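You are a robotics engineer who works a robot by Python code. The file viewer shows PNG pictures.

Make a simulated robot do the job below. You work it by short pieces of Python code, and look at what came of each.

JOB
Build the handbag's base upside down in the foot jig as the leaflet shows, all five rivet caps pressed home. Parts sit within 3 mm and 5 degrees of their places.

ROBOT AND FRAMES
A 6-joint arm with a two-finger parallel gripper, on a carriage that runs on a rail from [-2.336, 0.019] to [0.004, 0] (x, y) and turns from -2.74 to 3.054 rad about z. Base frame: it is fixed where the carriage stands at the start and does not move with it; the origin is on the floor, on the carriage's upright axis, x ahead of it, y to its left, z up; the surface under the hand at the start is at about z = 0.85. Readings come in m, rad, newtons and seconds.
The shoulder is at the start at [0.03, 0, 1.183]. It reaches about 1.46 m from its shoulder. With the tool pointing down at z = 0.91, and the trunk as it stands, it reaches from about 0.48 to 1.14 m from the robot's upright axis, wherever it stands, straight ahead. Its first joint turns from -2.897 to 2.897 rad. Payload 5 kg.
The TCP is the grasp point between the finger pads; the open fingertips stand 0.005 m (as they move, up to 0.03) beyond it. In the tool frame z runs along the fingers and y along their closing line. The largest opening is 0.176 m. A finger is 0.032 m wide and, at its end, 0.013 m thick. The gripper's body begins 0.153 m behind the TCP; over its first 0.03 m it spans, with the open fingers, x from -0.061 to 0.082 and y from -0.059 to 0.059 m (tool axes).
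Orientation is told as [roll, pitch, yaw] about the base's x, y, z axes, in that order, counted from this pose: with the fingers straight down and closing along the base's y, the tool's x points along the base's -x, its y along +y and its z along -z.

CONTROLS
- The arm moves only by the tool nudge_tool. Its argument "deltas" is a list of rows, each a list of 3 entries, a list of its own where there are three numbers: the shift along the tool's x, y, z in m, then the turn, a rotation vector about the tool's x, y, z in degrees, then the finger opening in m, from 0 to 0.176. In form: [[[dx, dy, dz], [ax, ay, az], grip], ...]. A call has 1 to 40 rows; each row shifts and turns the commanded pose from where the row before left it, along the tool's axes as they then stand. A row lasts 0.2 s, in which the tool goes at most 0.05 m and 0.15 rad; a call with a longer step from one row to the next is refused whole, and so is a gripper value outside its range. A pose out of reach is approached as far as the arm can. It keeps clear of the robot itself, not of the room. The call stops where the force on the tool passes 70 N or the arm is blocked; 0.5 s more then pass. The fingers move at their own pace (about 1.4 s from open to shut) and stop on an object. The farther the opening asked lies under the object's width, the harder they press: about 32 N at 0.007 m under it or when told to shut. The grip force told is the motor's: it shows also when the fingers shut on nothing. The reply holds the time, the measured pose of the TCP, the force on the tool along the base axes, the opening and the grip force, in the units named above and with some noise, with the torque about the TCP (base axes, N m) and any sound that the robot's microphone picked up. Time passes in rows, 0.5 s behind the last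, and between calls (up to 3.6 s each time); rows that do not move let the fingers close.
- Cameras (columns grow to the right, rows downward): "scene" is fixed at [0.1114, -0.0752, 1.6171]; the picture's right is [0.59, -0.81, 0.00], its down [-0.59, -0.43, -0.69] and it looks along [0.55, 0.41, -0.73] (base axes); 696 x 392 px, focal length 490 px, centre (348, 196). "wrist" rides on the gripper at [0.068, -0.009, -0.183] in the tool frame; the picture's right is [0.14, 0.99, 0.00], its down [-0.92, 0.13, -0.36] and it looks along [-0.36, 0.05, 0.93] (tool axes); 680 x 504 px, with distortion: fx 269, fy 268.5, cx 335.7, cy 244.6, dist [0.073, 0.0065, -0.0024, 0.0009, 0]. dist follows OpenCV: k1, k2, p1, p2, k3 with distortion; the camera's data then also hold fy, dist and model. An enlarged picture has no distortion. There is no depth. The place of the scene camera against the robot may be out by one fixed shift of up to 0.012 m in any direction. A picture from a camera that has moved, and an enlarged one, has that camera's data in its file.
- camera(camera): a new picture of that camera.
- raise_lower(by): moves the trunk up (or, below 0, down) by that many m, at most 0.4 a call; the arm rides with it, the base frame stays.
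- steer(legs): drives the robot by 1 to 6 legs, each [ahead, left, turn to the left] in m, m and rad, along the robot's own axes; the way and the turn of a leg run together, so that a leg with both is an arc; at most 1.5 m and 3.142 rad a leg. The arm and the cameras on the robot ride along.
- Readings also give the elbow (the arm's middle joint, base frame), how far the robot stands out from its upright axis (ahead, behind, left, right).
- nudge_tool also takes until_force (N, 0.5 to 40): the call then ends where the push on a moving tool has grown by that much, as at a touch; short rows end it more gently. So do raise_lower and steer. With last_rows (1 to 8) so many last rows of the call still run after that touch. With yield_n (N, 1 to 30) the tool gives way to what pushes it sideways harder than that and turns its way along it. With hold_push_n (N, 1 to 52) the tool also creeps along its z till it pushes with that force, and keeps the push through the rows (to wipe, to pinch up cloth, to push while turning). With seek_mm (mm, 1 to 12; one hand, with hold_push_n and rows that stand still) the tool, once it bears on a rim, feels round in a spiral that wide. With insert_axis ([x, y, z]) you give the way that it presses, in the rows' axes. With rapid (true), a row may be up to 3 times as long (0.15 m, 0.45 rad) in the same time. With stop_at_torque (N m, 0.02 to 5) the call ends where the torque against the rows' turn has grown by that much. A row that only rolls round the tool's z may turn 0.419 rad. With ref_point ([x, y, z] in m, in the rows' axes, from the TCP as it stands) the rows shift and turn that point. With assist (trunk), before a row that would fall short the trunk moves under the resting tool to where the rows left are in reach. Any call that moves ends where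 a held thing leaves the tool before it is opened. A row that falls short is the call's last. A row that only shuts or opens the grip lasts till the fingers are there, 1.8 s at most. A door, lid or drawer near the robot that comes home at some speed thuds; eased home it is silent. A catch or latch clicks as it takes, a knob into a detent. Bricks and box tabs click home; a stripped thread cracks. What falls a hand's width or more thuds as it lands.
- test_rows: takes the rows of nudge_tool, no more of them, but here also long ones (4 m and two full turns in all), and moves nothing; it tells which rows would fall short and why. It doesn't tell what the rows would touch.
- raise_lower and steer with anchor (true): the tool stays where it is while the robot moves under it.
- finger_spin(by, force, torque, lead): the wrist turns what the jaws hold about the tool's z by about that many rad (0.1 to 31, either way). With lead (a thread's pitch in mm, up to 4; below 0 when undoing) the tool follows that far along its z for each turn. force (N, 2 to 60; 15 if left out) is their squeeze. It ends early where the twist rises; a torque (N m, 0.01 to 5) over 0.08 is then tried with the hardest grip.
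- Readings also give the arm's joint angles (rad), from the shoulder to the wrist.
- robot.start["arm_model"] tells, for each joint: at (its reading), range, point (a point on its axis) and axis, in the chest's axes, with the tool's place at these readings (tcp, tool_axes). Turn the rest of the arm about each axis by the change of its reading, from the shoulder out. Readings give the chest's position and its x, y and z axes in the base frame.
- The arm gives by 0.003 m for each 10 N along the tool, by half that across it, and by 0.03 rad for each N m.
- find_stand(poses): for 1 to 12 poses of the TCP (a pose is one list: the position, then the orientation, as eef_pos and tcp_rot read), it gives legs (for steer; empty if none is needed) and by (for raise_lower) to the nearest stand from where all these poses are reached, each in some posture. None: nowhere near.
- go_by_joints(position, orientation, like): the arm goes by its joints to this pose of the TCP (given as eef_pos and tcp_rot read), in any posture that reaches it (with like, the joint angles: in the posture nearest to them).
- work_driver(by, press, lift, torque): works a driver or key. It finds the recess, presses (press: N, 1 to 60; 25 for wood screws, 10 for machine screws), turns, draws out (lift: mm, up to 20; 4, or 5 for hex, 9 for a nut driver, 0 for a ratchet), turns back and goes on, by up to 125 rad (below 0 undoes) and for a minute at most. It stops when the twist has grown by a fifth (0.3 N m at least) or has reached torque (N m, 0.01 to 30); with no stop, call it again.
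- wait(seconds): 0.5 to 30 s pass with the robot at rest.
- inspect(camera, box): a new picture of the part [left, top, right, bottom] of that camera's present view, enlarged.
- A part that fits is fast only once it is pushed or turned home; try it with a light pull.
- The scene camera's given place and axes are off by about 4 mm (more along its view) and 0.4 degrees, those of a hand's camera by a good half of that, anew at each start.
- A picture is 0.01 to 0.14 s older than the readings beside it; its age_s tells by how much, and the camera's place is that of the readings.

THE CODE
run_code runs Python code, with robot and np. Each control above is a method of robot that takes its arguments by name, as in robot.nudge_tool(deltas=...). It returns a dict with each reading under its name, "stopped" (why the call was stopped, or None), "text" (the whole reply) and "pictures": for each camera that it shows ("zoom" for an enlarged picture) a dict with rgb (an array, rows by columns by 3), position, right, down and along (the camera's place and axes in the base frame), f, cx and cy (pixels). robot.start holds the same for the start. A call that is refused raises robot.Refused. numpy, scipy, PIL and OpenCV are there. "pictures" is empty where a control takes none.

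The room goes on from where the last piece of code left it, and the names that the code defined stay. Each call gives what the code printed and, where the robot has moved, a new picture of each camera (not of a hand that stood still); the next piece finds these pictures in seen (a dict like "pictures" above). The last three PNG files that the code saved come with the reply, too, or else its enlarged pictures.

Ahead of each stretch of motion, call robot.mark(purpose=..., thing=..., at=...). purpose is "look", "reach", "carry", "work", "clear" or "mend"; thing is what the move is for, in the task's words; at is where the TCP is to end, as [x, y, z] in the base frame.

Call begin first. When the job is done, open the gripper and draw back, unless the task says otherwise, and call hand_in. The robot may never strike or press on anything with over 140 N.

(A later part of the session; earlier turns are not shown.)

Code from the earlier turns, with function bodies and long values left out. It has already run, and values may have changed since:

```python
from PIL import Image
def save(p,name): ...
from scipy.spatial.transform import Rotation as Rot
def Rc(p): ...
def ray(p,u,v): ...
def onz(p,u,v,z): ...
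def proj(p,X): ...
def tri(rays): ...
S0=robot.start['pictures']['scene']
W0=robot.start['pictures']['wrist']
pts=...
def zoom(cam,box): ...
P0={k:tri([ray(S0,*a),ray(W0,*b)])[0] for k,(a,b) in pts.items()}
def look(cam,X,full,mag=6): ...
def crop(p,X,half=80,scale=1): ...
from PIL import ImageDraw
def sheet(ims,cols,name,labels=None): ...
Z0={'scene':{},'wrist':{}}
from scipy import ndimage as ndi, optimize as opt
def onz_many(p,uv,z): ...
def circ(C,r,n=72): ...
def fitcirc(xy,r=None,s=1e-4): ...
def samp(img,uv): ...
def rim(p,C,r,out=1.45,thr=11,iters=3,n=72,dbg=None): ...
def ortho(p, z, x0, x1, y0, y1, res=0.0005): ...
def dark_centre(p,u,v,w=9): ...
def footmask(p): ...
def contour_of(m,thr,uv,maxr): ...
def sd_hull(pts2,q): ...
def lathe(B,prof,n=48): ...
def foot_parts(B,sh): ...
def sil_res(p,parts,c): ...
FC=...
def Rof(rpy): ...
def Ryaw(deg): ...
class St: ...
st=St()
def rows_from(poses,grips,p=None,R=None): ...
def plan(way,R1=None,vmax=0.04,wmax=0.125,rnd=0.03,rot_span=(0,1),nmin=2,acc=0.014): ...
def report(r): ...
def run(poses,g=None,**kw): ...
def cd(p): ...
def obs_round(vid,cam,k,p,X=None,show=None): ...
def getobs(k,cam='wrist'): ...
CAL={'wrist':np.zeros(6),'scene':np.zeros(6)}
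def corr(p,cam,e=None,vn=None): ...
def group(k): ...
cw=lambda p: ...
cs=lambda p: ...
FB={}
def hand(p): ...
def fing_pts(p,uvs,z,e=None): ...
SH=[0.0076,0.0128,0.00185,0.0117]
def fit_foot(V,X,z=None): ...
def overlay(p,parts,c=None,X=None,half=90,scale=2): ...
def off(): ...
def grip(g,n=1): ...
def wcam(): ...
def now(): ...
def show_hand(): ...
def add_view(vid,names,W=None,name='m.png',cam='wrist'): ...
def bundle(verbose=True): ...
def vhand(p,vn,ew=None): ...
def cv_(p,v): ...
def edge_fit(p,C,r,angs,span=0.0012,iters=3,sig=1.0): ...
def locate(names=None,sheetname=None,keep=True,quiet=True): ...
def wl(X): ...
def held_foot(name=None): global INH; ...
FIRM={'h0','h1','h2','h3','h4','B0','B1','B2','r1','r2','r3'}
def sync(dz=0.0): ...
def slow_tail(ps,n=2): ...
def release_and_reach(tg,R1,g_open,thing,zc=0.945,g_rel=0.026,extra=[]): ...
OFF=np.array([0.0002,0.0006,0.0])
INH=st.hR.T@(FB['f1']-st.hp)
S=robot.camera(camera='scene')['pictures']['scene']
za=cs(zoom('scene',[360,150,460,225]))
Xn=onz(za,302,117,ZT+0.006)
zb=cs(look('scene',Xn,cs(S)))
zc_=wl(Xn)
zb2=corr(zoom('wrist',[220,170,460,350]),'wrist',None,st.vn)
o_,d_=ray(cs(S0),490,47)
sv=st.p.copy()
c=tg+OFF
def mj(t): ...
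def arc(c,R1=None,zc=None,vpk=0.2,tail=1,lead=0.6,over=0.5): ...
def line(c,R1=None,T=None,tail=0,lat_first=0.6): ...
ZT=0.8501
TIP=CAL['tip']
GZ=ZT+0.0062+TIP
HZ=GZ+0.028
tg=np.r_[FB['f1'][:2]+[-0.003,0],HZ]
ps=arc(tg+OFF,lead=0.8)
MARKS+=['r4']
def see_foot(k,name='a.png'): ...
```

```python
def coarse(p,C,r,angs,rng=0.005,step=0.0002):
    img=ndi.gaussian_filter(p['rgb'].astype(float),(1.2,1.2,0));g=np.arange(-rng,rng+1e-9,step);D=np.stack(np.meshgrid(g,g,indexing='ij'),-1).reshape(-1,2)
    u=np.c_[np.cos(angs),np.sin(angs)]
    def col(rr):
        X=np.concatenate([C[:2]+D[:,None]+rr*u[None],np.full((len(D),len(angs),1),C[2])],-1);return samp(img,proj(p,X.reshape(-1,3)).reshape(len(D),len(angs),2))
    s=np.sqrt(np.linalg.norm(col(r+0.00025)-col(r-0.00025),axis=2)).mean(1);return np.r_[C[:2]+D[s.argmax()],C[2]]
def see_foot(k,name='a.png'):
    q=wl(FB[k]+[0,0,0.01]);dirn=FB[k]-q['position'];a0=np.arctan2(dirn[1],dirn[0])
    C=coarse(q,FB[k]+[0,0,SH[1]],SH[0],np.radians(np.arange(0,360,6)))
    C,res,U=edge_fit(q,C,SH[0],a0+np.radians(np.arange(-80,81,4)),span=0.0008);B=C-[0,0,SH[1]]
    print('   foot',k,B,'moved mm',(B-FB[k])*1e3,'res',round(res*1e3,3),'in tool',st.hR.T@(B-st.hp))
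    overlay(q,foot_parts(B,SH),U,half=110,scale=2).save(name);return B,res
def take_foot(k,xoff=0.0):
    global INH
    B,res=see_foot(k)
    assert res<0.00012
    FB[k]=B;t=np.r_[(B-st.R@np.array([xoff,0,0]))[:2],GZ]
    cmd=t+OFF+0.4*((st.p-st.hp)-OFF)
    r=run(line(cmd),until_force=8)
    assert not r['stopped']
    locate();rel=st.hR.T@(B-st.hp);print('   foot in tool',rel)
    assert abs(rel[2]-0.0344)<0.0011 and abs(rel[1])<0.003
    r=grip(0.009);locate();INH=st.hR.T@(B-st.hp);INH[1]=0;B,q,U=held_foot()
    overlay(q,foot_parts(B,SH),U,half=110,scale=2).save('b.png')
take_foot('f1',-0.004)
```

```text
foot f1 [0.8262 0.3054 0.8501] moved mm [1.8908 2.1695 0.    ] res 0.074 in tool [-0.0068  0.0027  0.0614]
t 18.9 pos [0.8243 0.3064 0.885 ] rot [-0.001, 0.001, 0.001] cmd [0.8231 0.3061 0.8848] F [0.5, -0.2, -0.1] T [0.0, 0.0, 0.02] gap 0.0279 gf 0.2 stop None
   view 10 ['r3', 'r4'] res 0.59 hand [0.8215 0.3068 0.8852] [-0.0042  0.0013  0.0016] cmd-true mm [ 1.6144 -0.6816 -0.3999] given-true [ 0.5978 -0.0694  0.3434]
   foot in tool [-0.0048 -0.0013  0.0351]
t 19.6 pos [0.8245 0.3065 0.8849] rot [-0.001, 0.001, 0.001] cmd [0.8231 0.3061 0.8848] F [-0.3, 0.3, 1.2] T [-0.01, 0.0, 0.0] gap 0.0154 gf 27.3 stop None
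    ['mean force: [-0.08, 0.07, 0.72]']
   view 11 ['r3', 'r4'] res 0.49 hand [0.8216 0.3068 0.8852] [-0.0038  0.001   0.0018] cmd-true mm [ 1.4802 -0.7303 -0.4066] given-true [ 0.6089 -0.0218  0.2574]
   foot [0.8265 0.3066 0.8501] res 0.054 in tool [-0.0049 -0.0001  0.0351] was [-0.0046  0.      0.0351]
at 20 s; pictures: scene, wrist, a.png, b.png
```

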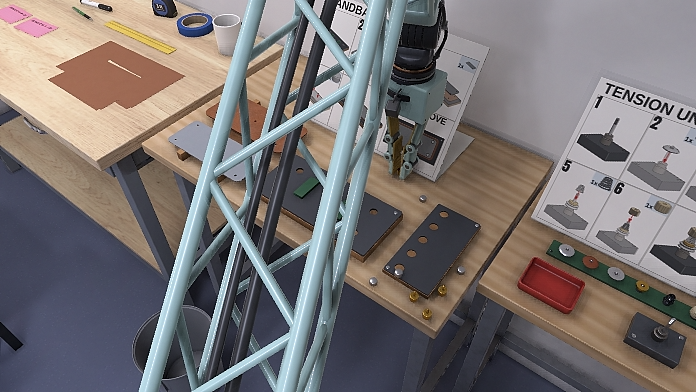

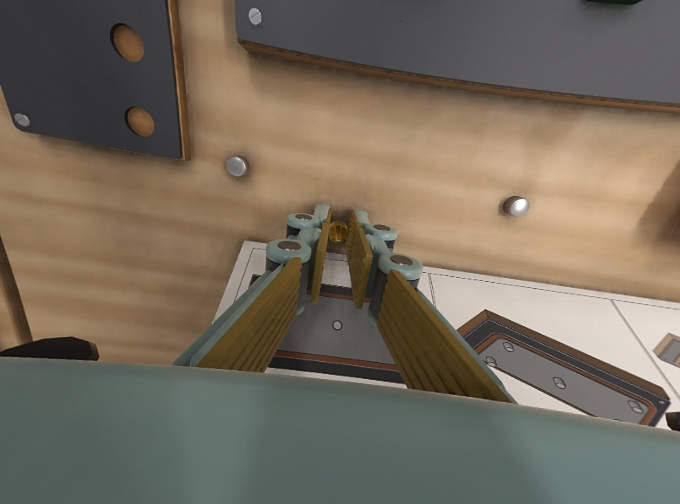

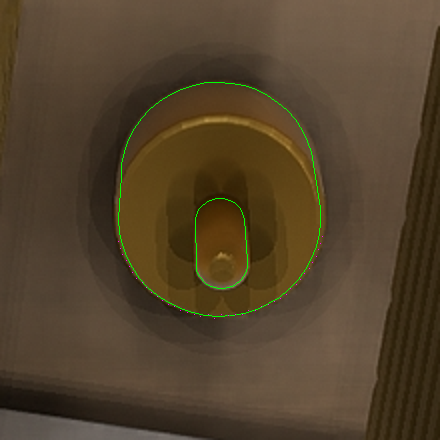

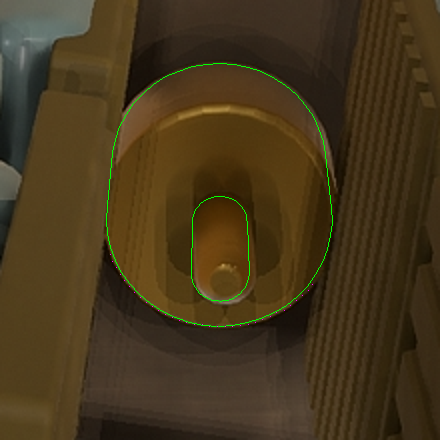

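```python
SH[0]=0.0078
def carry_foot(h,R1,zc=0.932,hov=0.007):
    tg=P0[h]+[0,0,hov]-R1@INH
    robot.mark(purpose='carry',thing='foot',at=[float(x) for x in tg-[0,0,hov+0.0045]])
    r=run(arc(tg+OFF,R1,zc,lead=0.7,over=0.7,tail=2));assert not r['stopped']
    locate();B,q,U=held_foot();e=P0[h]-B;print('to pocket mm',e*1e3);return e
def seat_foot(h,e):
    # part of the error seen at the hover is lag that dies away by itself
    lag=(st.p-st.hp)-OFF;lag[2]=0
    r=run(line(st.p+e-0.5*lag+[0,0,0.001],T=0.8,tail=1),until_force=4)
    locate();B,q,U=held_foot();e=P0[h]-B;print('to pocket mm',e*1e3)
    for i in range(3):
        if r['stopped'] or i: sync(0.0012 if i else 0)
        p0=st.p.copy();l=np.r_[e[:2],0]*(np.linalg.norm(e[:2])>0.0003)
        r=run([(p0+l*0.7,st.R),(p0+l,st.R)]+[(p0+l,st.R)]*5,hold_push_n=4)
        locate();B,q,U=held_foot();e=P0[h]-B;print('to pocket mm',e*1e3)
        if e[2]>0.0035: break
    sync(0.0012)
    overlay(q,foot_parts(B,SH)+[circ(P0[h],0.0083)],U,half=110,scale=2).save('a.png');return e
e=carry_foot('h1',Ryaw(0));e=seat_foot('h1',e)
```

```text
t 23.1 pos [0.6768 0.4793 0.9142] rot [-0.001, 0.001, 0.001] cmd [0.6765 0.4793 0.9141] F [-0.8, 0.3, -0.6] T [0.02, 0.0, -0.02] gap 0.0154 gf 27.0 stop None
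    ['mean force: [0.59, -0.18, -0.48]']
   view 12 ['h0', 'h3', 'h4', 'B0', 'B1', 'B2', 'L0', 'L2'] res 0.66 hand [0.6754 0.4786 0.9139] [-0.0017  0.0004  0.0022] cmd-true mm [1.1353 0.7024 0.2794] given-true [-0.9318 -0.1234 -0.4232]
   foot [0.68   0.4785 0.8787] res 0.019 in tool [-0.0047 -0.0001  0.0351] was [-0.0049 -0.0001  0.0351]
to pocket mm [ 1.18    0.1827 -6.7189]
t 24.3 pos [0.6766 0.4796 0.906 ] rot [-0.001, 0.001, 0.001] cmd [0.6772 0.4795 0.9084] F [-0.5, 0.2, -0.8] T [0.03, -0.06, -0.03] gap 0.0154 gf 27.1 stop None
   view 13 ['h0', 'h3', 'h4', 'B0', 'B1', 'B2', 'L0', 'L2'] res 0.51 hand [0.6759 0.4789 0.9077] [-0.0025  0.0008  0.0021] cmd-true mm [1.3178 0.5998 0.6754] given-true [-0.7989  0.1673 -0.4153]
   foot [0.6805 0.4787 0.8726] res 0.022 in tool [-0.0047 -0.0001  0.0351] was [-0.0047 -0.0001  0.0351]
to pocket mm [ 0.6509 -0.0421 -0.6022]
t 25.9 pos [0.6765 0.4806 0.902 ] rot [-0.001, 0.001, 0.001] cmd [0.6779 0.4794 0.9084] F [-0.8, -0.2, 4.3] T [0.01, -0.01, 0.01] gap 0.0154 gf 26.6 stop None
    ['mean force: [-0.53, -0.1, 2.01]']
   view 14 ['h0', 'h3', 'h4', 'B0', 'B1', 'B2', 'L0', 'L2'] res 0.57 hand [0.6763 0.4792 0.9027] [-0.0015 -0.0002  0.002 ] cmd-true mm [1.5618 0.198  5.6768] given-true [-0.0299  1.2176  0.2853]
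   foot [0.681  0.4791 0.8676] res 0.024 in tool [-0.0047 -0.0001  0.0351] was [-0.0047 -0.0001  0.0351]
to pocket mm [ 0.2166 -0.425   4.3947]
at 26 s; pictures: scene, wrist, a.png
```

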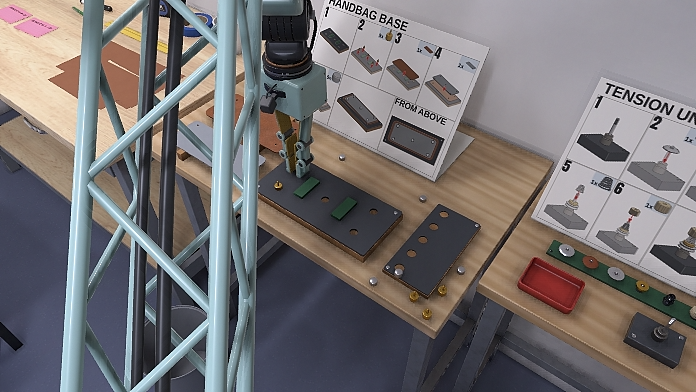

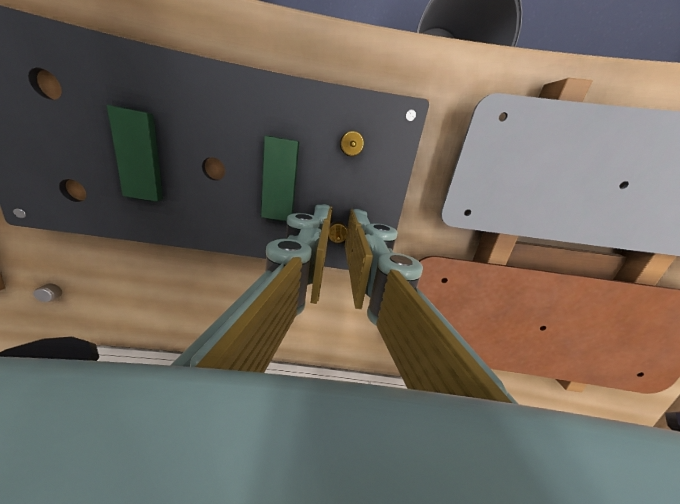

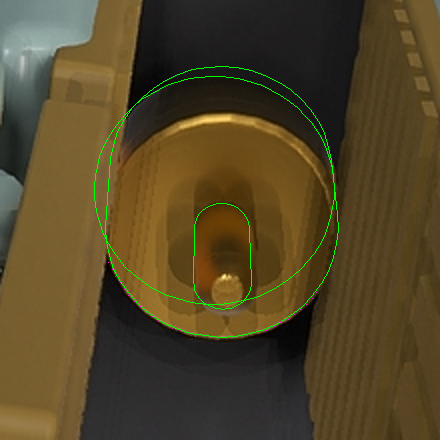

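```python
ZZ=bundle(False);print(ZZ)
zs=cs(zoom('scene',[360,245,480,330]))
for k in ['f3','f4','f5']:
    q=cs(Z0['scene'][k]);X0=tri([ray(cs(S0),*pts[k][0]),ray(cv_(W0,0),*pts[k][1])])[0]
    V=[(cv_(Z0['wrist'][k],0),FC['wrist',k])]+([(q,FC['scene',k])] if k!='f4' else [])
    FB[k],e_=fit_foot(V,X0,ZT);print(k,FB[k],e_)
CB={}
for k in ['c1','c2','c3','c4','c5']:
    CB[k]=tri([ray(cs(S0),*pts[k][0]),ray(cv_(W0,0),*pts[k][1])])[0];print(k,CB[k])
ortho(zs,0.862,0.52,0.70,0.04,0.21,0.0002).save('a.png')
```

```text
{'board': np.float64(0.8735446427082316), 'jig': np.float64(0.8719754918342003), 'leath': np.float64(0.8740076020873794), 'rack': np.float64(0.8619987643841736)}
f3 [0.6065 0.0771 0.8501] 0.8510956999578525
f4 [0.5652 0.1123 0.8501] 0.6325584729823106
f5 [0.549  0.0756 0.8501] 0.7748930061968053
c1 [0.786  0.4419 0.8558]
c2 [0.786  0.2248 0.8551]
c3 [0.6694 0.0719 0.8557]
c4 [0.5857 0.1608 0.8715]
c5 [0.5499 0.1889 0.853 ]
at 26 s; pictures: a.png
```

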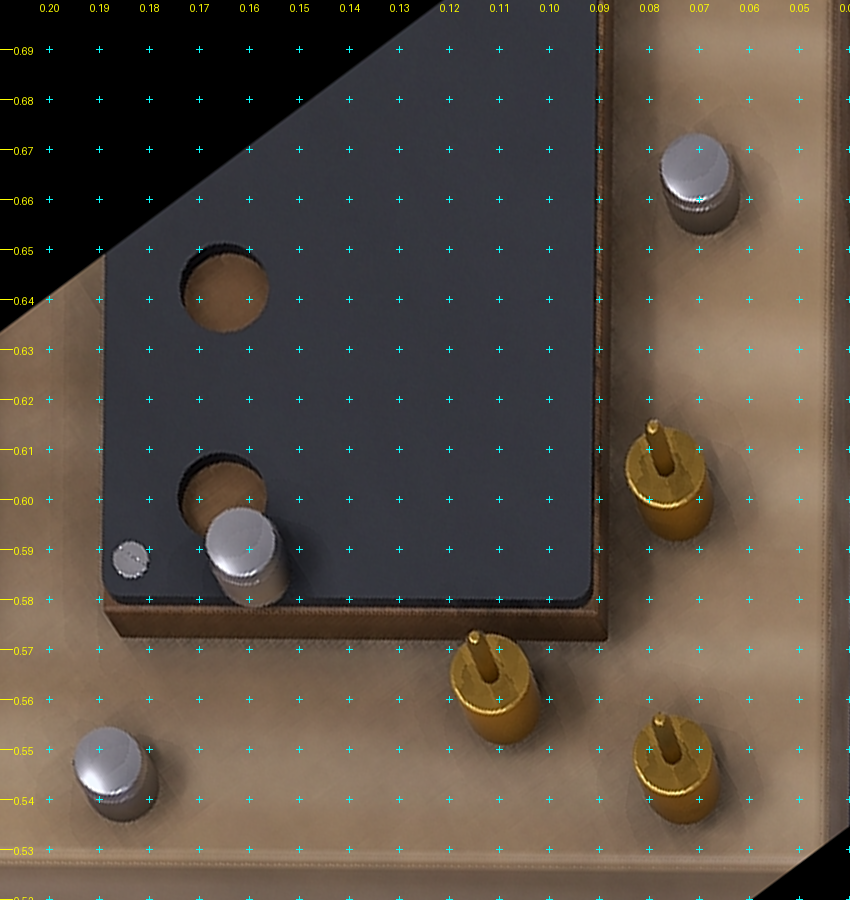

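```python
MARKS=['h0','h3','h4','B0','B1','B2','B3','B4','L0','L1','L2','r1','r2','r3','r4','h1'];MARKS.remove('h1');FIRM|={'L0','L2','r4'}
OFF=np.array([0.001,0.0005,0.0002])
def let_go(g,zc):
    robot.mark(purpose='clear',thing=st.thing,at=[float(x) for x in np.r_[st.p[:2],zc]])
    return run([(st.p,st.R)],g)
def reach_foot(k,yaw,xoff=0.0,zc=0.938):
    let_go(0.025,zc);R1=Ryaw(yaw);st.thing='foot'
    t=np.r_[(FB[k]-R1@np.array([xoff,0,0]))[:2],HZ]
    robot.mark(purpose='reach',thing='foot',at=[float(x) for x in np.r_[t[:2],GZ]])
    ps=arc(t+OFF,R1,zc,vpk=0.235,lead=0.7,over=0.9,tail=1)
    r=run(ps,[0.025]*4+[0.029]*(len(ps)-4));assert not r['stopped']
    locate()
reach_foot('f5',40)
take_foot('f5',0.0)
```

```text
t 26.9 pos [0.6765 0.4806 0.902 ] rot [-0.001, 0.001, 0.001] cmd [0.6779 0.4794 0.9015] F [-0.1, -0.1, 0.3] T [-0.03, -0.03, -0.01] gap 0.0249 gf 0.1 stop None
    ['mean force: [-0.11, 0.01, 0.16]']
t 31.3 pos [0.5507 0.0764 0.9113] rot [0.0, -0.003, 0.699] cmd [0.55   0.0761 0.9127] F [0.9, 0.3, -0.1] T [0.0, 0.06, 0.0] gap 0.0285 gf 0.0 stop None
   view 15 ['r1', 'r2'] res 0.38 hand [0.549  0.0771 0.9139] [-0.0003  0.0011  0.6982] cmd-true mm [ 1.0155 -0.957  -1.2385] given-true [ 0.2582 -1.8161 -1.7235]
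   foot f5 [0.5492 0.0752 0.8501] moved mm [ 0.2174 -0.4385  0.    ] res 0.168 in tool [ 0.001  -0.0016  0.0638]
Traceback (most recent call last):
  File "code36", line 15, in <module>
    take_foot('f5',0.0)
    ~~~~~~~~~^^^^^^^^^^
  File "code33", line 17, in take_foot
    assert res<0.00012
           ^^^^^^^^^^^
AssertionError
at 31 s; pictures: scene, wrist, a.png
```

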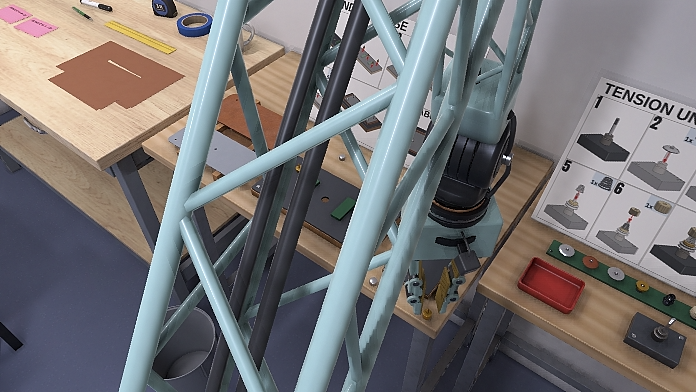

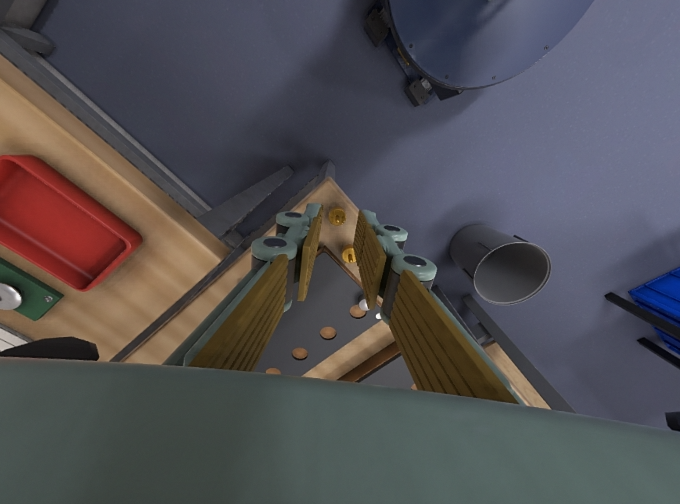

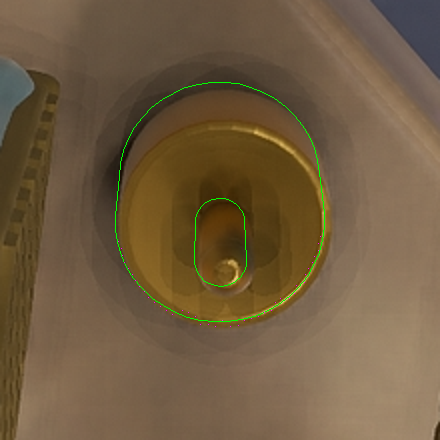

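```python
def edge_fit(p,C,r,angs,span=0.0012,iters=3,sig=1.0,mode='sat'):
    img=ndi.gaussian_filter(p['rgb'].astype(float),(sig,sig,0));C=np.array(C,float)
    for it in range(iters):
        rs=r+np.linspace(-span,span,61);X=C+np.stack([rs[None]*np.cos(angs)[:,None],rs[None]*np.sin(angs)[:,None],0*rs[None]*angs[:,None]],-1)
        uv=proj(p,X.reshape(-1,3)).reshape(len(angs),-1,2);col=samp(img,uv)
        if mode=='sat': g=-np.gradient((col[...,1]-col[...,2])/(col[...,1]+25),axis=1)
        else: g=np.linalg.norm(np.gradient(col,axis=1),axis=2)
        j=g[:,2:-2].argmax(1)+2;E=X[np.arange(len(angs)),j]
        o=opt.least_squares(lambda c:np.linalg.norm(E[:,:2]-c,axis=1)-r,C[:2],loss='cauchy',f_scale=1e-4,x_scale=1e-3);C[:2]=o.x;span*=0.75
    return C,np.median(np.abs(o.fun)),proj(p,E)
B,res=see_foot('f5')
MARKS+=['r0'];P0['r0']=P0['r1']*2-P0['r2']
if res<0.00012: take_foot('f5',0.0)
```

```text
foot f5 [0.5492 0.0756 0.8501] moved mm [ 0.2064 -0.0224  0.    ] res 0.029 in tool [ 0.0007 -0.0013  0.0638]
   foot f5 [0.5492 0.0756 0.8501] moved mm [ 0.2024 -0.0266  0.    ] res 0.042 in tool [ 0.0007 -0.0013  0.0638]
t 32.9 pos [0.55   0.0773 0.8849] rot [-0.002, -0.003, 0.699] cmd [0.5502 0.0755 0.8841] F [-0.4, 0.2, -0.2] T [0.03, 0.05, -0.02] gap 0.0285 gf 0.0 stop None
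   view 16 ['r1', 'r0'] res 0.32 hand [0.549  0.0768 0.8858] [-0.0022 -0.0024  0.698 ] cmd-true mm [ 1.2492 -1.3385 -1.6599] given-true [-0.5758 -2.032  -1.2477]
   foot in tool [ 0.0007 -0.001   0.0357]
Traceback (most recent call last):
  File "code37", line 14, in <module>
    if res<0.00012: take_foot('f5',0.0)
                    ~~~~~~~~~^^^^^^^^^^
  File "code33", line 23, in take_foot
    assert abs(rel[2]-0.0344)<0.0011 and abs(rel[1])<0.003
           ^^^^^^^^^^^^^^^^^^^^^^^^^^^^^^^^^^^^^^^^^^^^^^^
AssertionError
at 33 s; pictures: scene, wrist, a.png
```

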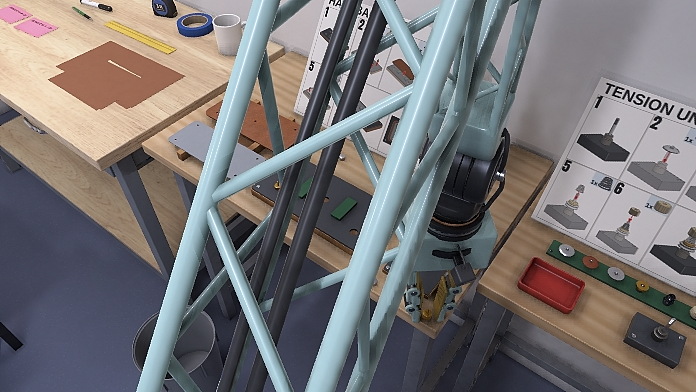

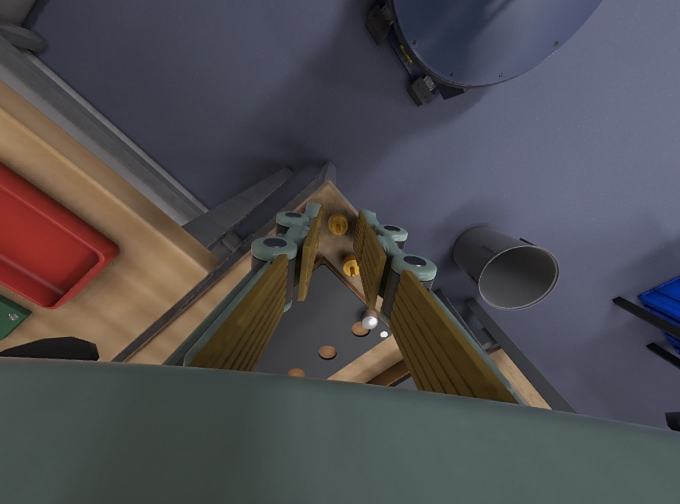

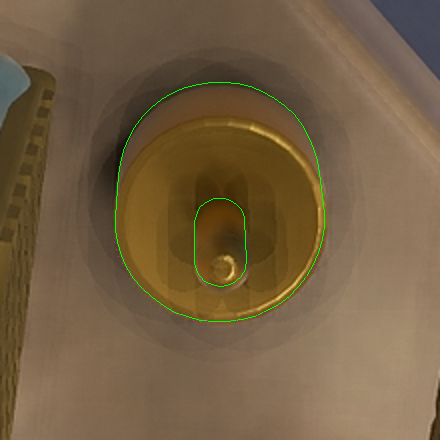

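```python
r=grip(0.009);locate();INH=st.hR.T@(FB['f5']-st.hp);INH[1]=0;B,q,U=held_foot()
overlay(q,foot_parts(B,SH),U,half=110,scale=2).save('b.png')
assert 0.014<r['finger_gap']<0.0175
e=carry_foot('h0',Ryaw(0),zc=0.94,hov=0.011)
B,q,U=held_foot();overlay(q,foot_parts(B,SH)+[circ(P0['h0'],0.0083)],U,half=110,scale=2).save('a.png')
```

```text
t 33.8 pos [0.55   0.0773 0.885 ] rot [-0.002, -0.003, 0.699] cmd [0.5502 0.0755 0.8841] F [-0.4, 0.4, -0.3] T [0.01, 0.01, 0.01] gap 0.0159 gf 27.3 stop None
    ['mean force: [0.05, -0.21, 0.01]']
   view 17 ['r1', 'r0'] res 0.36 hand [0.5488 0.0766 0.8857] [-0.0023 -0.0025  0.698 ] cmd-true mm [ 1.4116 -1.1207 -1.5581] given-true [-0.372  -1.8174 -1.0366]
   foot [0.5481 0.0759 0.8501] res 0.054 in tool [ 0.0011 -0.      0.0356] was [0.0004 0.     0.0356]
t 38.1 pos [0.6476 0.3797 0.9177] rot [0.005, 0.0, 0.0] cmd [0.6485 0.3801 0.9187] F [-0.7, -0.7, -0.3] T [0.06, -0.01, 0.0] gap 0.0159 gf 27.6 stop None
    ['mean force: [-0.45, -0.24, -0.13]']
   view 18 ['r1', 'r2', 'r3', 'r4', 'r0', 'h3', 'h4', 'B1', 'B2', 'L0', 'L1', 'L2'] res 0.76 hand [0.6474 0.3802 0.9183] [ 0.003  -0.0006  0.    ] cmd-true mm [ 1.0921 -0.1508  0.4081] given-true [-0.1284  0.3774 -0.5825]
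   foot [0.6464 0.3802 0.8828] res 0.038 in tool [ 0.001  -0.0001  0.0356] was [ 0.0011 -0.      0.0356]
to pocket mm [ -0.033   -0.652  -10.7913]
   foot [0.6464 0.3802 0.8828] res 0.049 in tool [ 0.001  -0.0001  0.0356] was [ 0.001  -0.0001  0.0356]
at 38 s; pictures: scene, wrist, b.png, a.png
```

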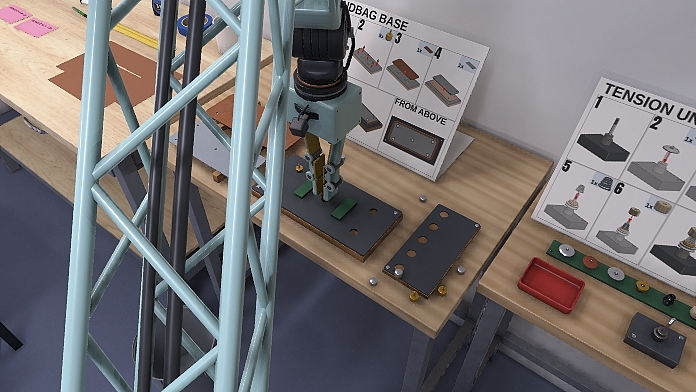

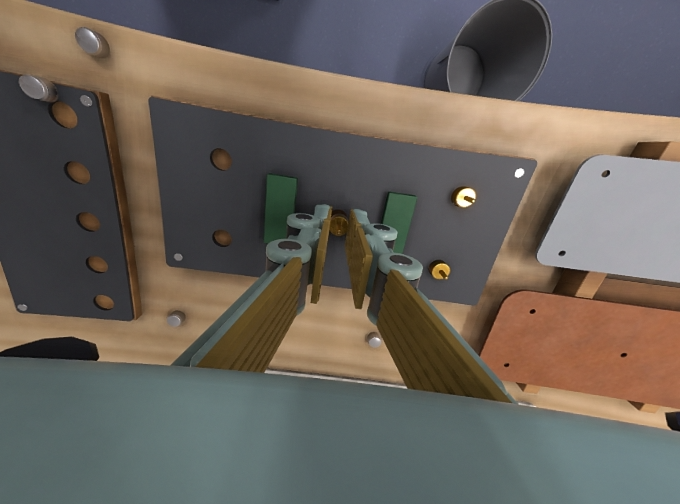

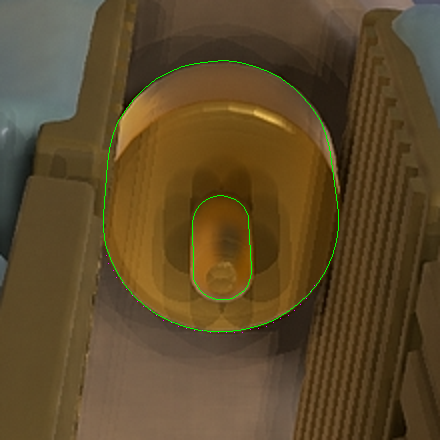

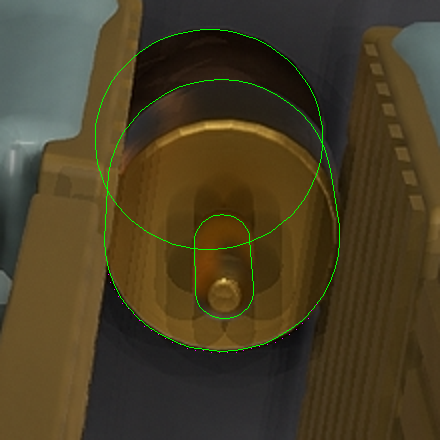

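```python
MARKS.remove('h0')
e=seat_foot('h0',e)
```

```text
t 39.4 pos [0.6474 0.3802 0.9089] rot [0.005, 0.0, 0.0] cmd [0.6484 0.3797 0.9089] F [-1.0, 0.2, -0.6] T [0.0, -0.02, 0.03] gap 0.0159 gf 27.5 stop None
   view 19 ['r1', 'r2', 'r3', 'r4', 'r0', 'h3', 'h4', 'B1', 'B2', 'L0', 'L1', 'L2'] res 0.77 hand [0.6467 0.3806 0.9083] [ 0.0029 -0.0007  0.0003] cmd-true mm [ 1.6324 -0.9054  0.6068] given-true [ 0.3942 -0.0417  0.3732]
   foot [0.6459 0.3807 0.8728] res 0.058 in tool [ 0.0009 -0.0001  0.0356] was [ 0.001  -0.0001  0.0356]
to pocket mm [ 0.5302 -1.1162 -0.8013]
t 40.9 pos [0.6486 0.3801 0.9015] rot [0.005, 0.0, 0.0] cmd [0.6489 0.3786 0.9089] F [-1.3, -0.4, 3.4] T [-0.01, 0.02, 0.01] gap 0.0159 gf 28.2 stop None
    ['mean force: [0.06, -0.1, 1.28]']
   view 20 ['r1', 'r2', 'r3', 'r4', 'r0', 'h3', 'h4', 'B1', 'B2', 'L0', 'L1', 'L2'] res 0.84 hand [0.6477 0.3797 0.9029] [ 0.0031 -0.0015  0.0003] cmd-true mm [ 1.2132 -1.0632  6.0568] given-true [-0.4957 -1.1072  0.5258]
   foot [0.6468 0.3797 0.8673] res 0.061 in tool [ 0.0009 -0.0001  0.0356] was [ 0.0009 -0.0001  0.0356]
to pocket mm [-0.4348 -0.1433  4.6494]
at 41 s; pictures: scene, wrist, a.png
```

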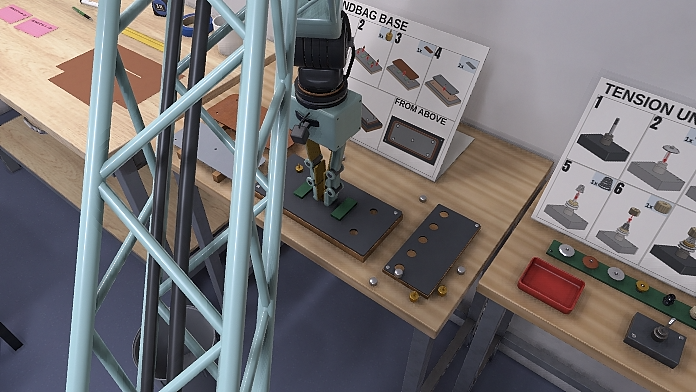

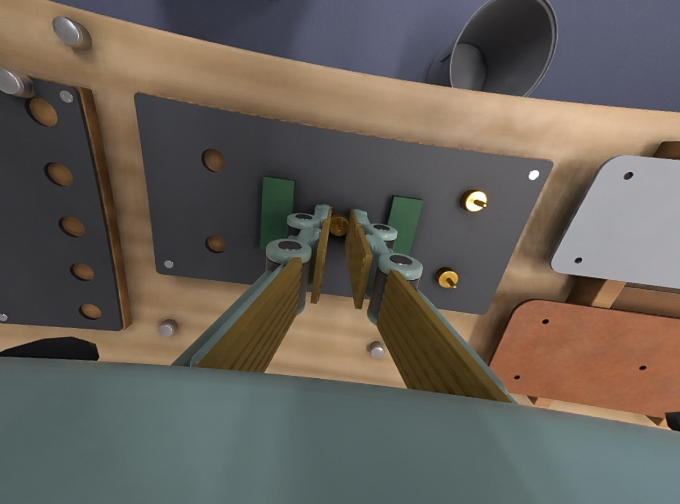

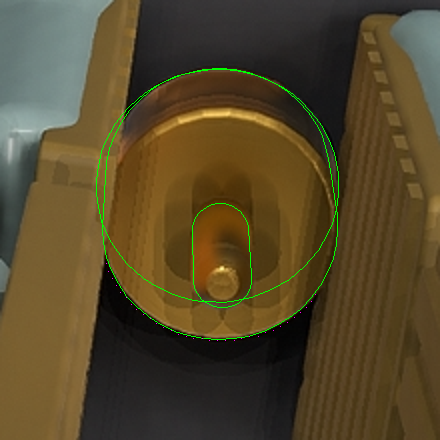

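```python
def take_foot(k,xoff=0.0):
    global INH
    B,res=see_foot(k)
    assert res<0.00012
    FB[k]=B;t=np.r_[(B-st.R@np.array([xoff,0,0]))[:2],GZ]
    cmd=t+OFF+0.8*((st.p-st.hp)-OFF)
    r=run(line(cmd),until_force=8)
    assert not r['stopped']
    locate();rel=st.hR.T@(B-st.hp);print('   foot in tool',rel)
    assert 0.0333<rel[2]<0.0362 and abs(rel[1])<0.003
    r=grip(0.009);locate();INH=st.hR.T@(B-st.hp);INH[1]=0;B,q,U=held_foot()
    overlay(q,foot_parts(B,SH),U,half=110,scale=2).save('b.png');assert 0.014<r['finger_gap']<0.0175
OFF=np.array([0.0012,-0.0007,0.0])
reach_foot('f4',0,-0.007)
take_foot('f4',-0.007)
```

```text
t 41.7 pos [0.648  0.3788 0.9015] rot [0.005, 0.0, 0.0] cmd [0.6489 0.3786 0.9017] F [-0.1, 1.3, 3.4] T [-0.02, 0.04, 0.0] gap 0.0245 gf 0.1 stop None
    ['mean force: [0.12, 0.65, 4.14]']
t 45.2 pos [0.5594 0.1134 0.9125] rot [0.002, 0.004, 0.0] cmd [0.5594 0.1116 0.9125] F [1.3, 0.0, -0.3] T [0.03, -0.02, -0.01] gap 0.029 gf 0.0 stop None
   view 21 ['r2', 'r3', 'h4'] res 0.48 hand [0.5583 0.1142 0.9126] [0.0012 0.0042 0.0005] cmd-true mm [ 1.0918 -2.6133 -0.1373] given-true [ 1.6684 -1.3324 -0.8526]
   foot f4 [0.5654 0.1119 0.8501] moved mm [ 0.1475 -0.4176  0.    ] res 0.045 in tool [-0.0073 -0.0024  0.0625]
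t 46.9 pos [0.5573 0.1105 0.8811] rot [0.0, 0.004, 0.0] cmd [0.5595 0.1096 0.8844] F [0.6, -0.4, -0.3] T [-0.01, -0.02, 0.0] gap 0.029 gf 0.0 stop None
   view 22 ['r2', 'h4'] res 0.19 hand [0.5572 0.1115 0.8833] [0.0003 0.0041 0.0011] cmd-true mm [ 2.3285 -1.8777  1.0221] given-true [-0.7187 -0.317  -0.6092]
   foot in tool [-0.0084  0.0003  0.0332]
Traceback (most recent call last):
  File "code40", line 16, in <module>
    take_foot('f4',-0.007)
    ~~~~~~~~~^^^^^^^^^^^^^
  File "code40", line 11, in take_foot
    assert 0.0333<rel[2]<0.0362 and abs(rel[1])<0.003
           ^^^^^^^^^^^^^^^^^^^^^^^^^^^^^^^^^^^^^^^^^^
AssertionError
at 47 s; pictures: scene, wrist, a.png
```

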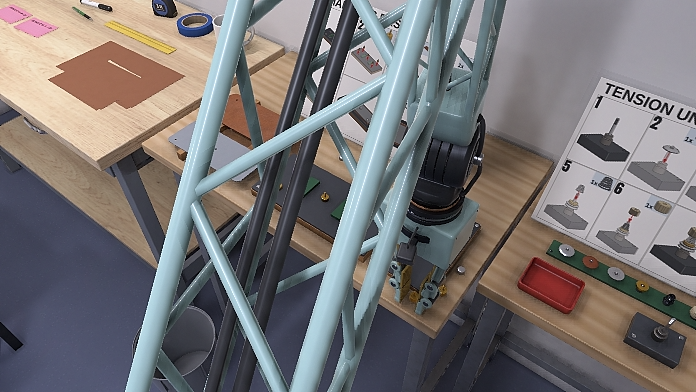

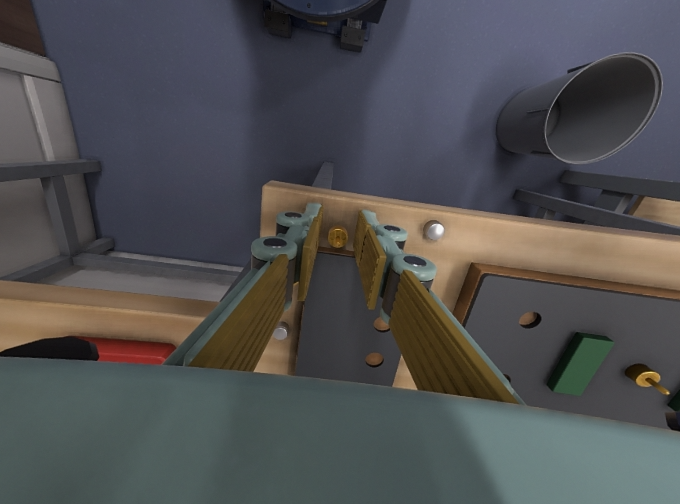

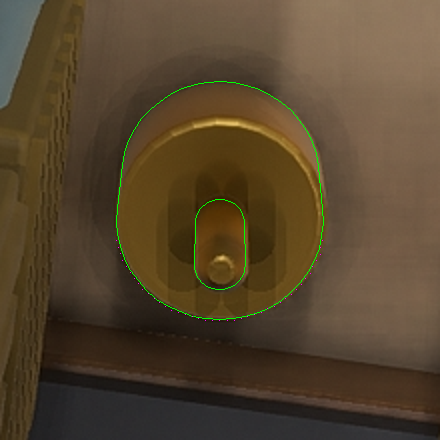

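```python
tipX=st.hp+st.hR@np.array([0,0,TIP]);S=robot.camera(camera='scene')['pictures']['scene']
z=cs(look('scene',tipX+[0,0,0.01],cs(S)));im=Image.fromarray(z['rgb']).resize((1392,784),Image.BICUBIC);d=ImageDraw.Draw(im)
for sy in (-1,1):
  for yy,col in ((0.0145,(0,255,0)),(0.0275,(255,0,0))):
    for zz in (TIP,):
        a=proj(z,np.array([st.hp+st.hR@np.array([x,sy*yy,zz]) for x in (-0.016,0.016)]))*2+0.5;d.line([tuple(a[0]),tuple(a[1])],fill=col)
a=proj(z,circ(FB['f4'],0.0078))*2+0.5;d.line([tuple(x) for x in a],fill=(0,255,255))
im.save('a.png')
```

```text
at 47 s; pictures: a.png
```

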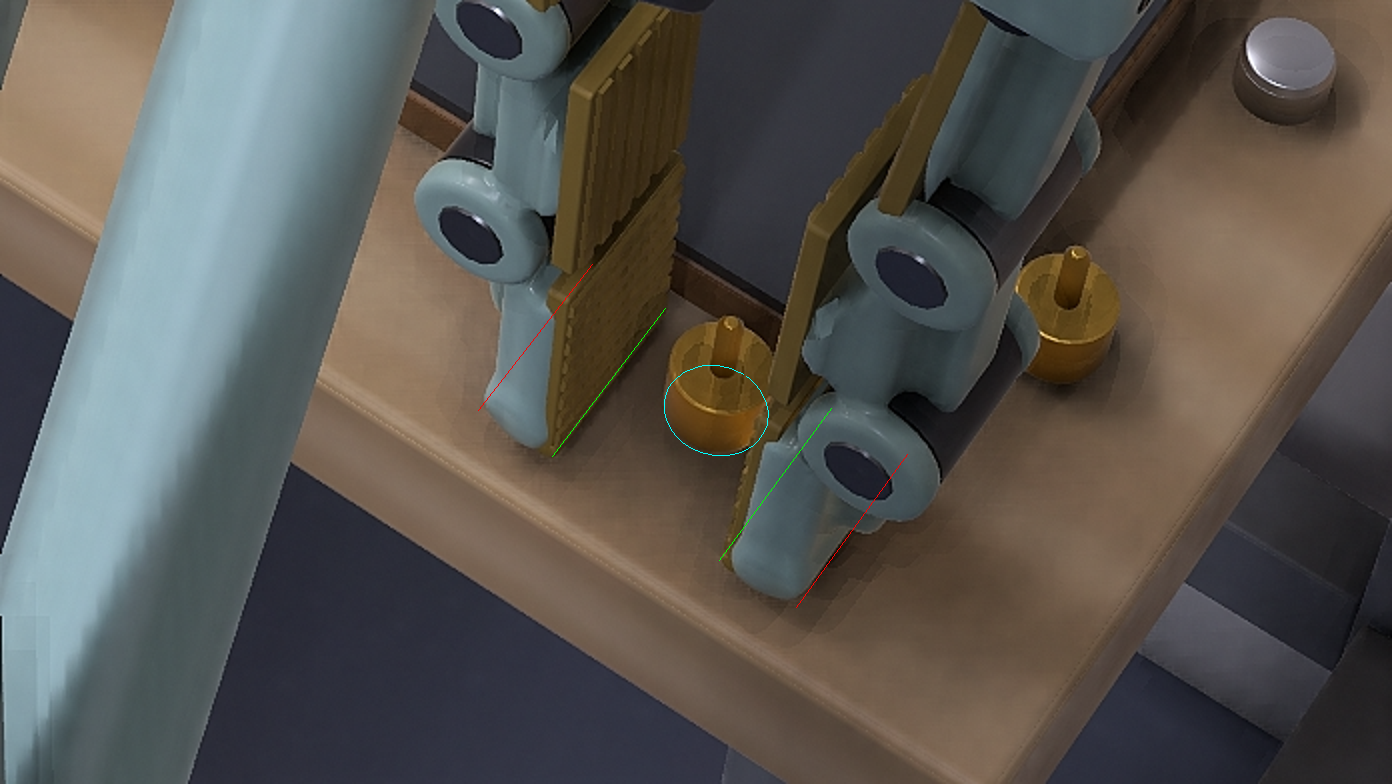

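```python
GZ=ZT+0.0353;HZ=GZ+0.028
pz=st.p+[0,0,0.0018]
r=run([(pz,st.R),(pz,st.R)],[0.025,0.009]);locate();INH=st.hR.T@(FB['f4']-st.hp);INH[1]=0;B,q,U=held_foot()
overlay(q,foot_parts(B,SH),U,half=110,scale=2).save('b.png');assert 0.014<r['finger_gap']<0.0175
OFF=np.array([0.0015,-0.0012,0.0003])
e=carry_foot('h4',Ryaw(0),zc=0.935,hov=0.007)
MARKS.remove('h4')
e=seat_foot('h4',e)
```

```text
t 47.7 pos [0.5581 0.1107 0.8847] rot [0.0, 0.002, 0.0] cmd [0.5595 0.1096 0.8862] F [0.1, 0.0, -0.5] T [-0.01, 0.04, 0.0] gap 0.0158 gf 21.9 stop None
   view 23 ['r2', 'h4'] res 0.1 hand [0.557  0.1114 0.8858] [-0.0011  0.006   0.001 ] cmd-true mm [ 2.4506 -1.8048  0.3537] given-true [-0.4774  0.471  -0.3211]
   foot [0.5653 0.1112 0.8501] res 0.036 in tool [-0.0085 -0.0002  0.0357] was [-0.0086  0.      0.0357]
t 50.6 pos [0.6028 0.2798 0.9133] rot [0.0, 0.002, 0.0] cmd [0.6046 0.2792 0.9149] F [-0.2, 0.5, -0.3] T [0.01, -0.03, -0.02] gap 0.0158 gf 21.7 stop None
    ['mean force: [0.03, -0.33, -0.19]']
   view 24 ['r1', 'r2', 'r0', 'h3', 'B1', 'L2'] res 0.69 hand [0.6021 0.2803 0.9135] [-0.0005  0.0042  0.0002] cmd-true mm [ 2.5918 -1.1629  1.4048] given-true [-0.3364 -0.8583 -0.7378]
   foot [0.6104 0.2802 0.8778] res 0.041 in tool [-0.0085 -0.0002  0.0357] was [-0.0085 -0.0002  0.0357]
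to pocket mm [ 1.255  0.02  -5.86 ]
t 51.8 pos [0.6051 0.2812 0.9084] rot [0.0, 0.002, 0.0] cmd [0.6054 0.2792 0.9101] F [1.0, 0.8, -0.8] T [0.01, 0.03, 0.0] gap 0.0158 gf 21.9 stop None
   view 25 ['r1', 'r2', 'r0', 'h3', 'L2'] res 0.56 hand [0.603  0.2806 0.9098] [-0.0004  0.0023  0.0004] cmd-true mm [ 2.373  -1.4563  0.2638] given-true [-0.1984 -0.2751  0.1401]
   foot [0.6114 0.2805 0.8741] res 0.046 in tool [-0.0085 -0.0001  0.0357] was [-0.0085 -0.0002  0.0357]
to pocket mm [ 0.2656 -0.3029 -2.157 ]
t 53.4 pos [0.604  0.2792 0.9029] rot [-0.001, -0.001, 0.001] cmd [0.6056 0.2789 0.9101] F [-0.6, 0.4, 6.4] T [-0.06, -0.04, -0.02] gap 0.0158 gf 21.8 stop None
    ['mean force: [0.11, -0.15, 0.28]']
   view 26 ['r1', 'r2', 'r0', 'h3', 'L2'] res 0.71 hand [0.6035 0.2802 0.9033] [-0.0001  0.0025  0.0005] cmd-true mm [ 2.0885 -1.324   6.7838] given-true [-0.2245 -1.2397 -1.3567]
   foot [0.612  0.2801 0.8676] res 0.062 in tool [-0.0085 -0.0001  0.0357] was [-0.0085 -0.0001  0.0357]
to pocket mm [-0.3123  0.0599  4.3648]
at 53 s; pictures: scene, wrist, b.png, a.png
```

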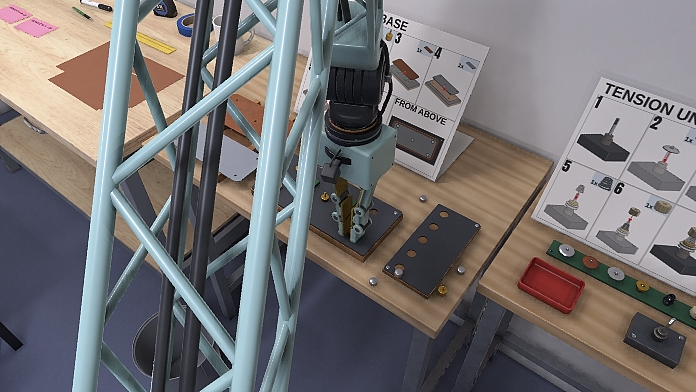

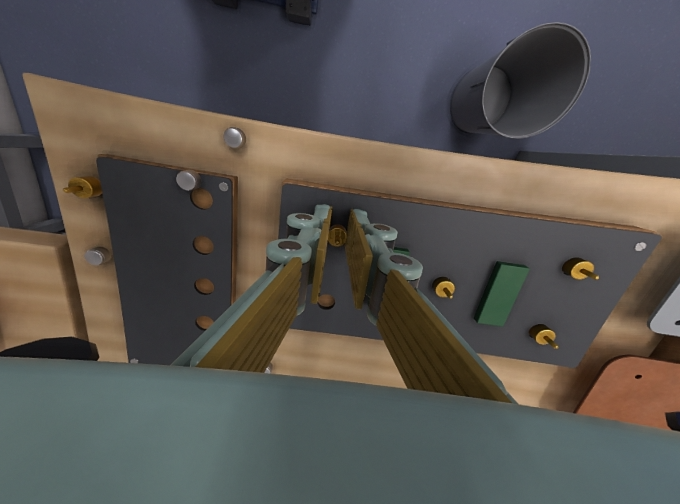

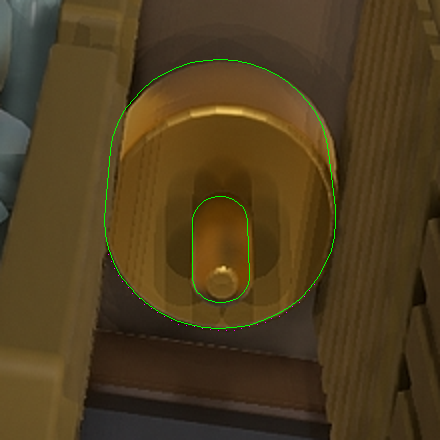

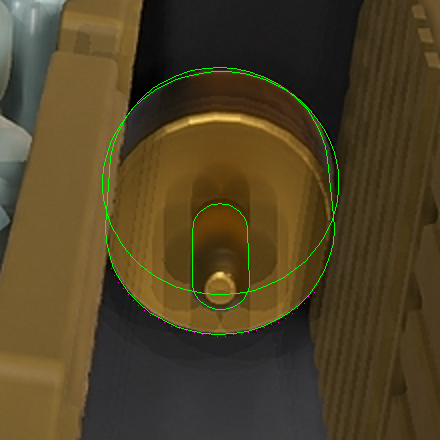

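```python
def newoff():
    global OFF
    o=st.p-st.hp;OFF=np.r_[o[:2],0.0];print('OFF',OFF)
def take_foot(k,xoff=0.0):
    global INH
    B,res=see_foot(k)
    assert res<0.00012
    FB[k]=B;t=np.r_[(B-st.R@np.array([xoff,0,0]))[:2],GZ]
    cmd=t+OFF+0.8*((st.p-st.hp)-OFF)
    r=run(line(cmd),until_force=8)
    assert not r['stopped']
    locate();rel=st.hR.T@(B-st.hp);print('   foot in tool',rel)
    assert 0.0335<rel[2]<0.0368 and abs(rel[1])<0.003
    r=grip(0.009);locate();INH=st.hR.T@(B-st.hp);INH[1]=0;B,q,U=held_foot()
    overlay(q,foot_parts(B,SH),U,half=110,scale=2).save('b.png');assert 0.014<r['finger_gap']<0.0175
newoff()
reach_foot('f3',90,-0.008)
take_foot('f3',-0.008)
```

```text
OFF [ 0.0021 -0.0013  0.    ]
t 54.6 pos [0.604  0.2792 0.903 ] rot [-0.001, 0.001, 0.001] cmd [0.6056 0.2789 0.9021] F [0.5, 0.0, 1.0] T [0.01, -0.02, 0.01] gap 0.0247 gf 0.0 stop None
    ['mean force: [0.14, 0.05, 0.2]']
t 60.1 pos [0.6066 0.0696 0.9114] rot [-0.005, 0.0, 1.57] cmd [0.6086 0.0678 0.9134] F [0.9, 0.4, -0.4] T [-0.01, 0.08, -0.01] gap 0.0284 gf 0.1 stop None
   view 27 ['r3', 'r4', 'r0'] res 0.41 hand [0.6064 0.0691 0.9124] [-0.0042  0.0004  1.5712] cmd-true mm [ 2.1994 -1.327   1.0117] given-true [ 2.3978 -2.4311 -0.4792]
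   foot f3 [0.6067 0.0769 0.8501] moved mm [ 0.1805 -0.1759  0.    ] res 0.079 in tool [-0.0078 -0.      0.0623]
t 61.7 pos [0.6077 0.0676 0.8842] rot [-0.005, 0.0, 1.568] cmd [0.6088 0.0676 0.8862] F [0.1, -0.4, 0.6] T [0.0, 0.0, 0.02] gap 0.0284 gf 0.2 stop None
   view 28 ['r4', 'r0', 'r3'] res 0.24 hand [0.6072 0.0679 0.8853] [-0.0009  0.0009  1.5713] cmd-true mm [ 1.6044 -0.357   0.9446] given-true [ 1.6475 -3.3879 -1.3602]
   foot in tool [-0.009   0.0006  0.0352]
t 62.5 pos [0.6076 0.0676 0.8842] rot [-0.005, 0.0, 1.57] cmd [0.6088 0.0676 0.8862] F [0.0, -0.4, 0.6] T [-0.02, -0.02, -0.05] gap 0.0159 gf 27.5 stop None
    ['mean force: [0.0, -0.17, -0.07]']
   view 29 ['r3', 'r4', 'r0'] res 0.3 hand [0.6073 0.0679 0.8853] [-0.0011  0.001   1.5713] cmd-true mm [ 1.5187 -0.2976  0.9509] given-true [ 1.4869 -3.2385 -1.3588]
   foot [0.6074 0.0768 0.8501] res 0.03 in tool [-0.009  -0.0001  0.0351] was [-0.0091  0.      0.0351]
at 63 s; pictures: scene, wrist, a.png, b.png
```

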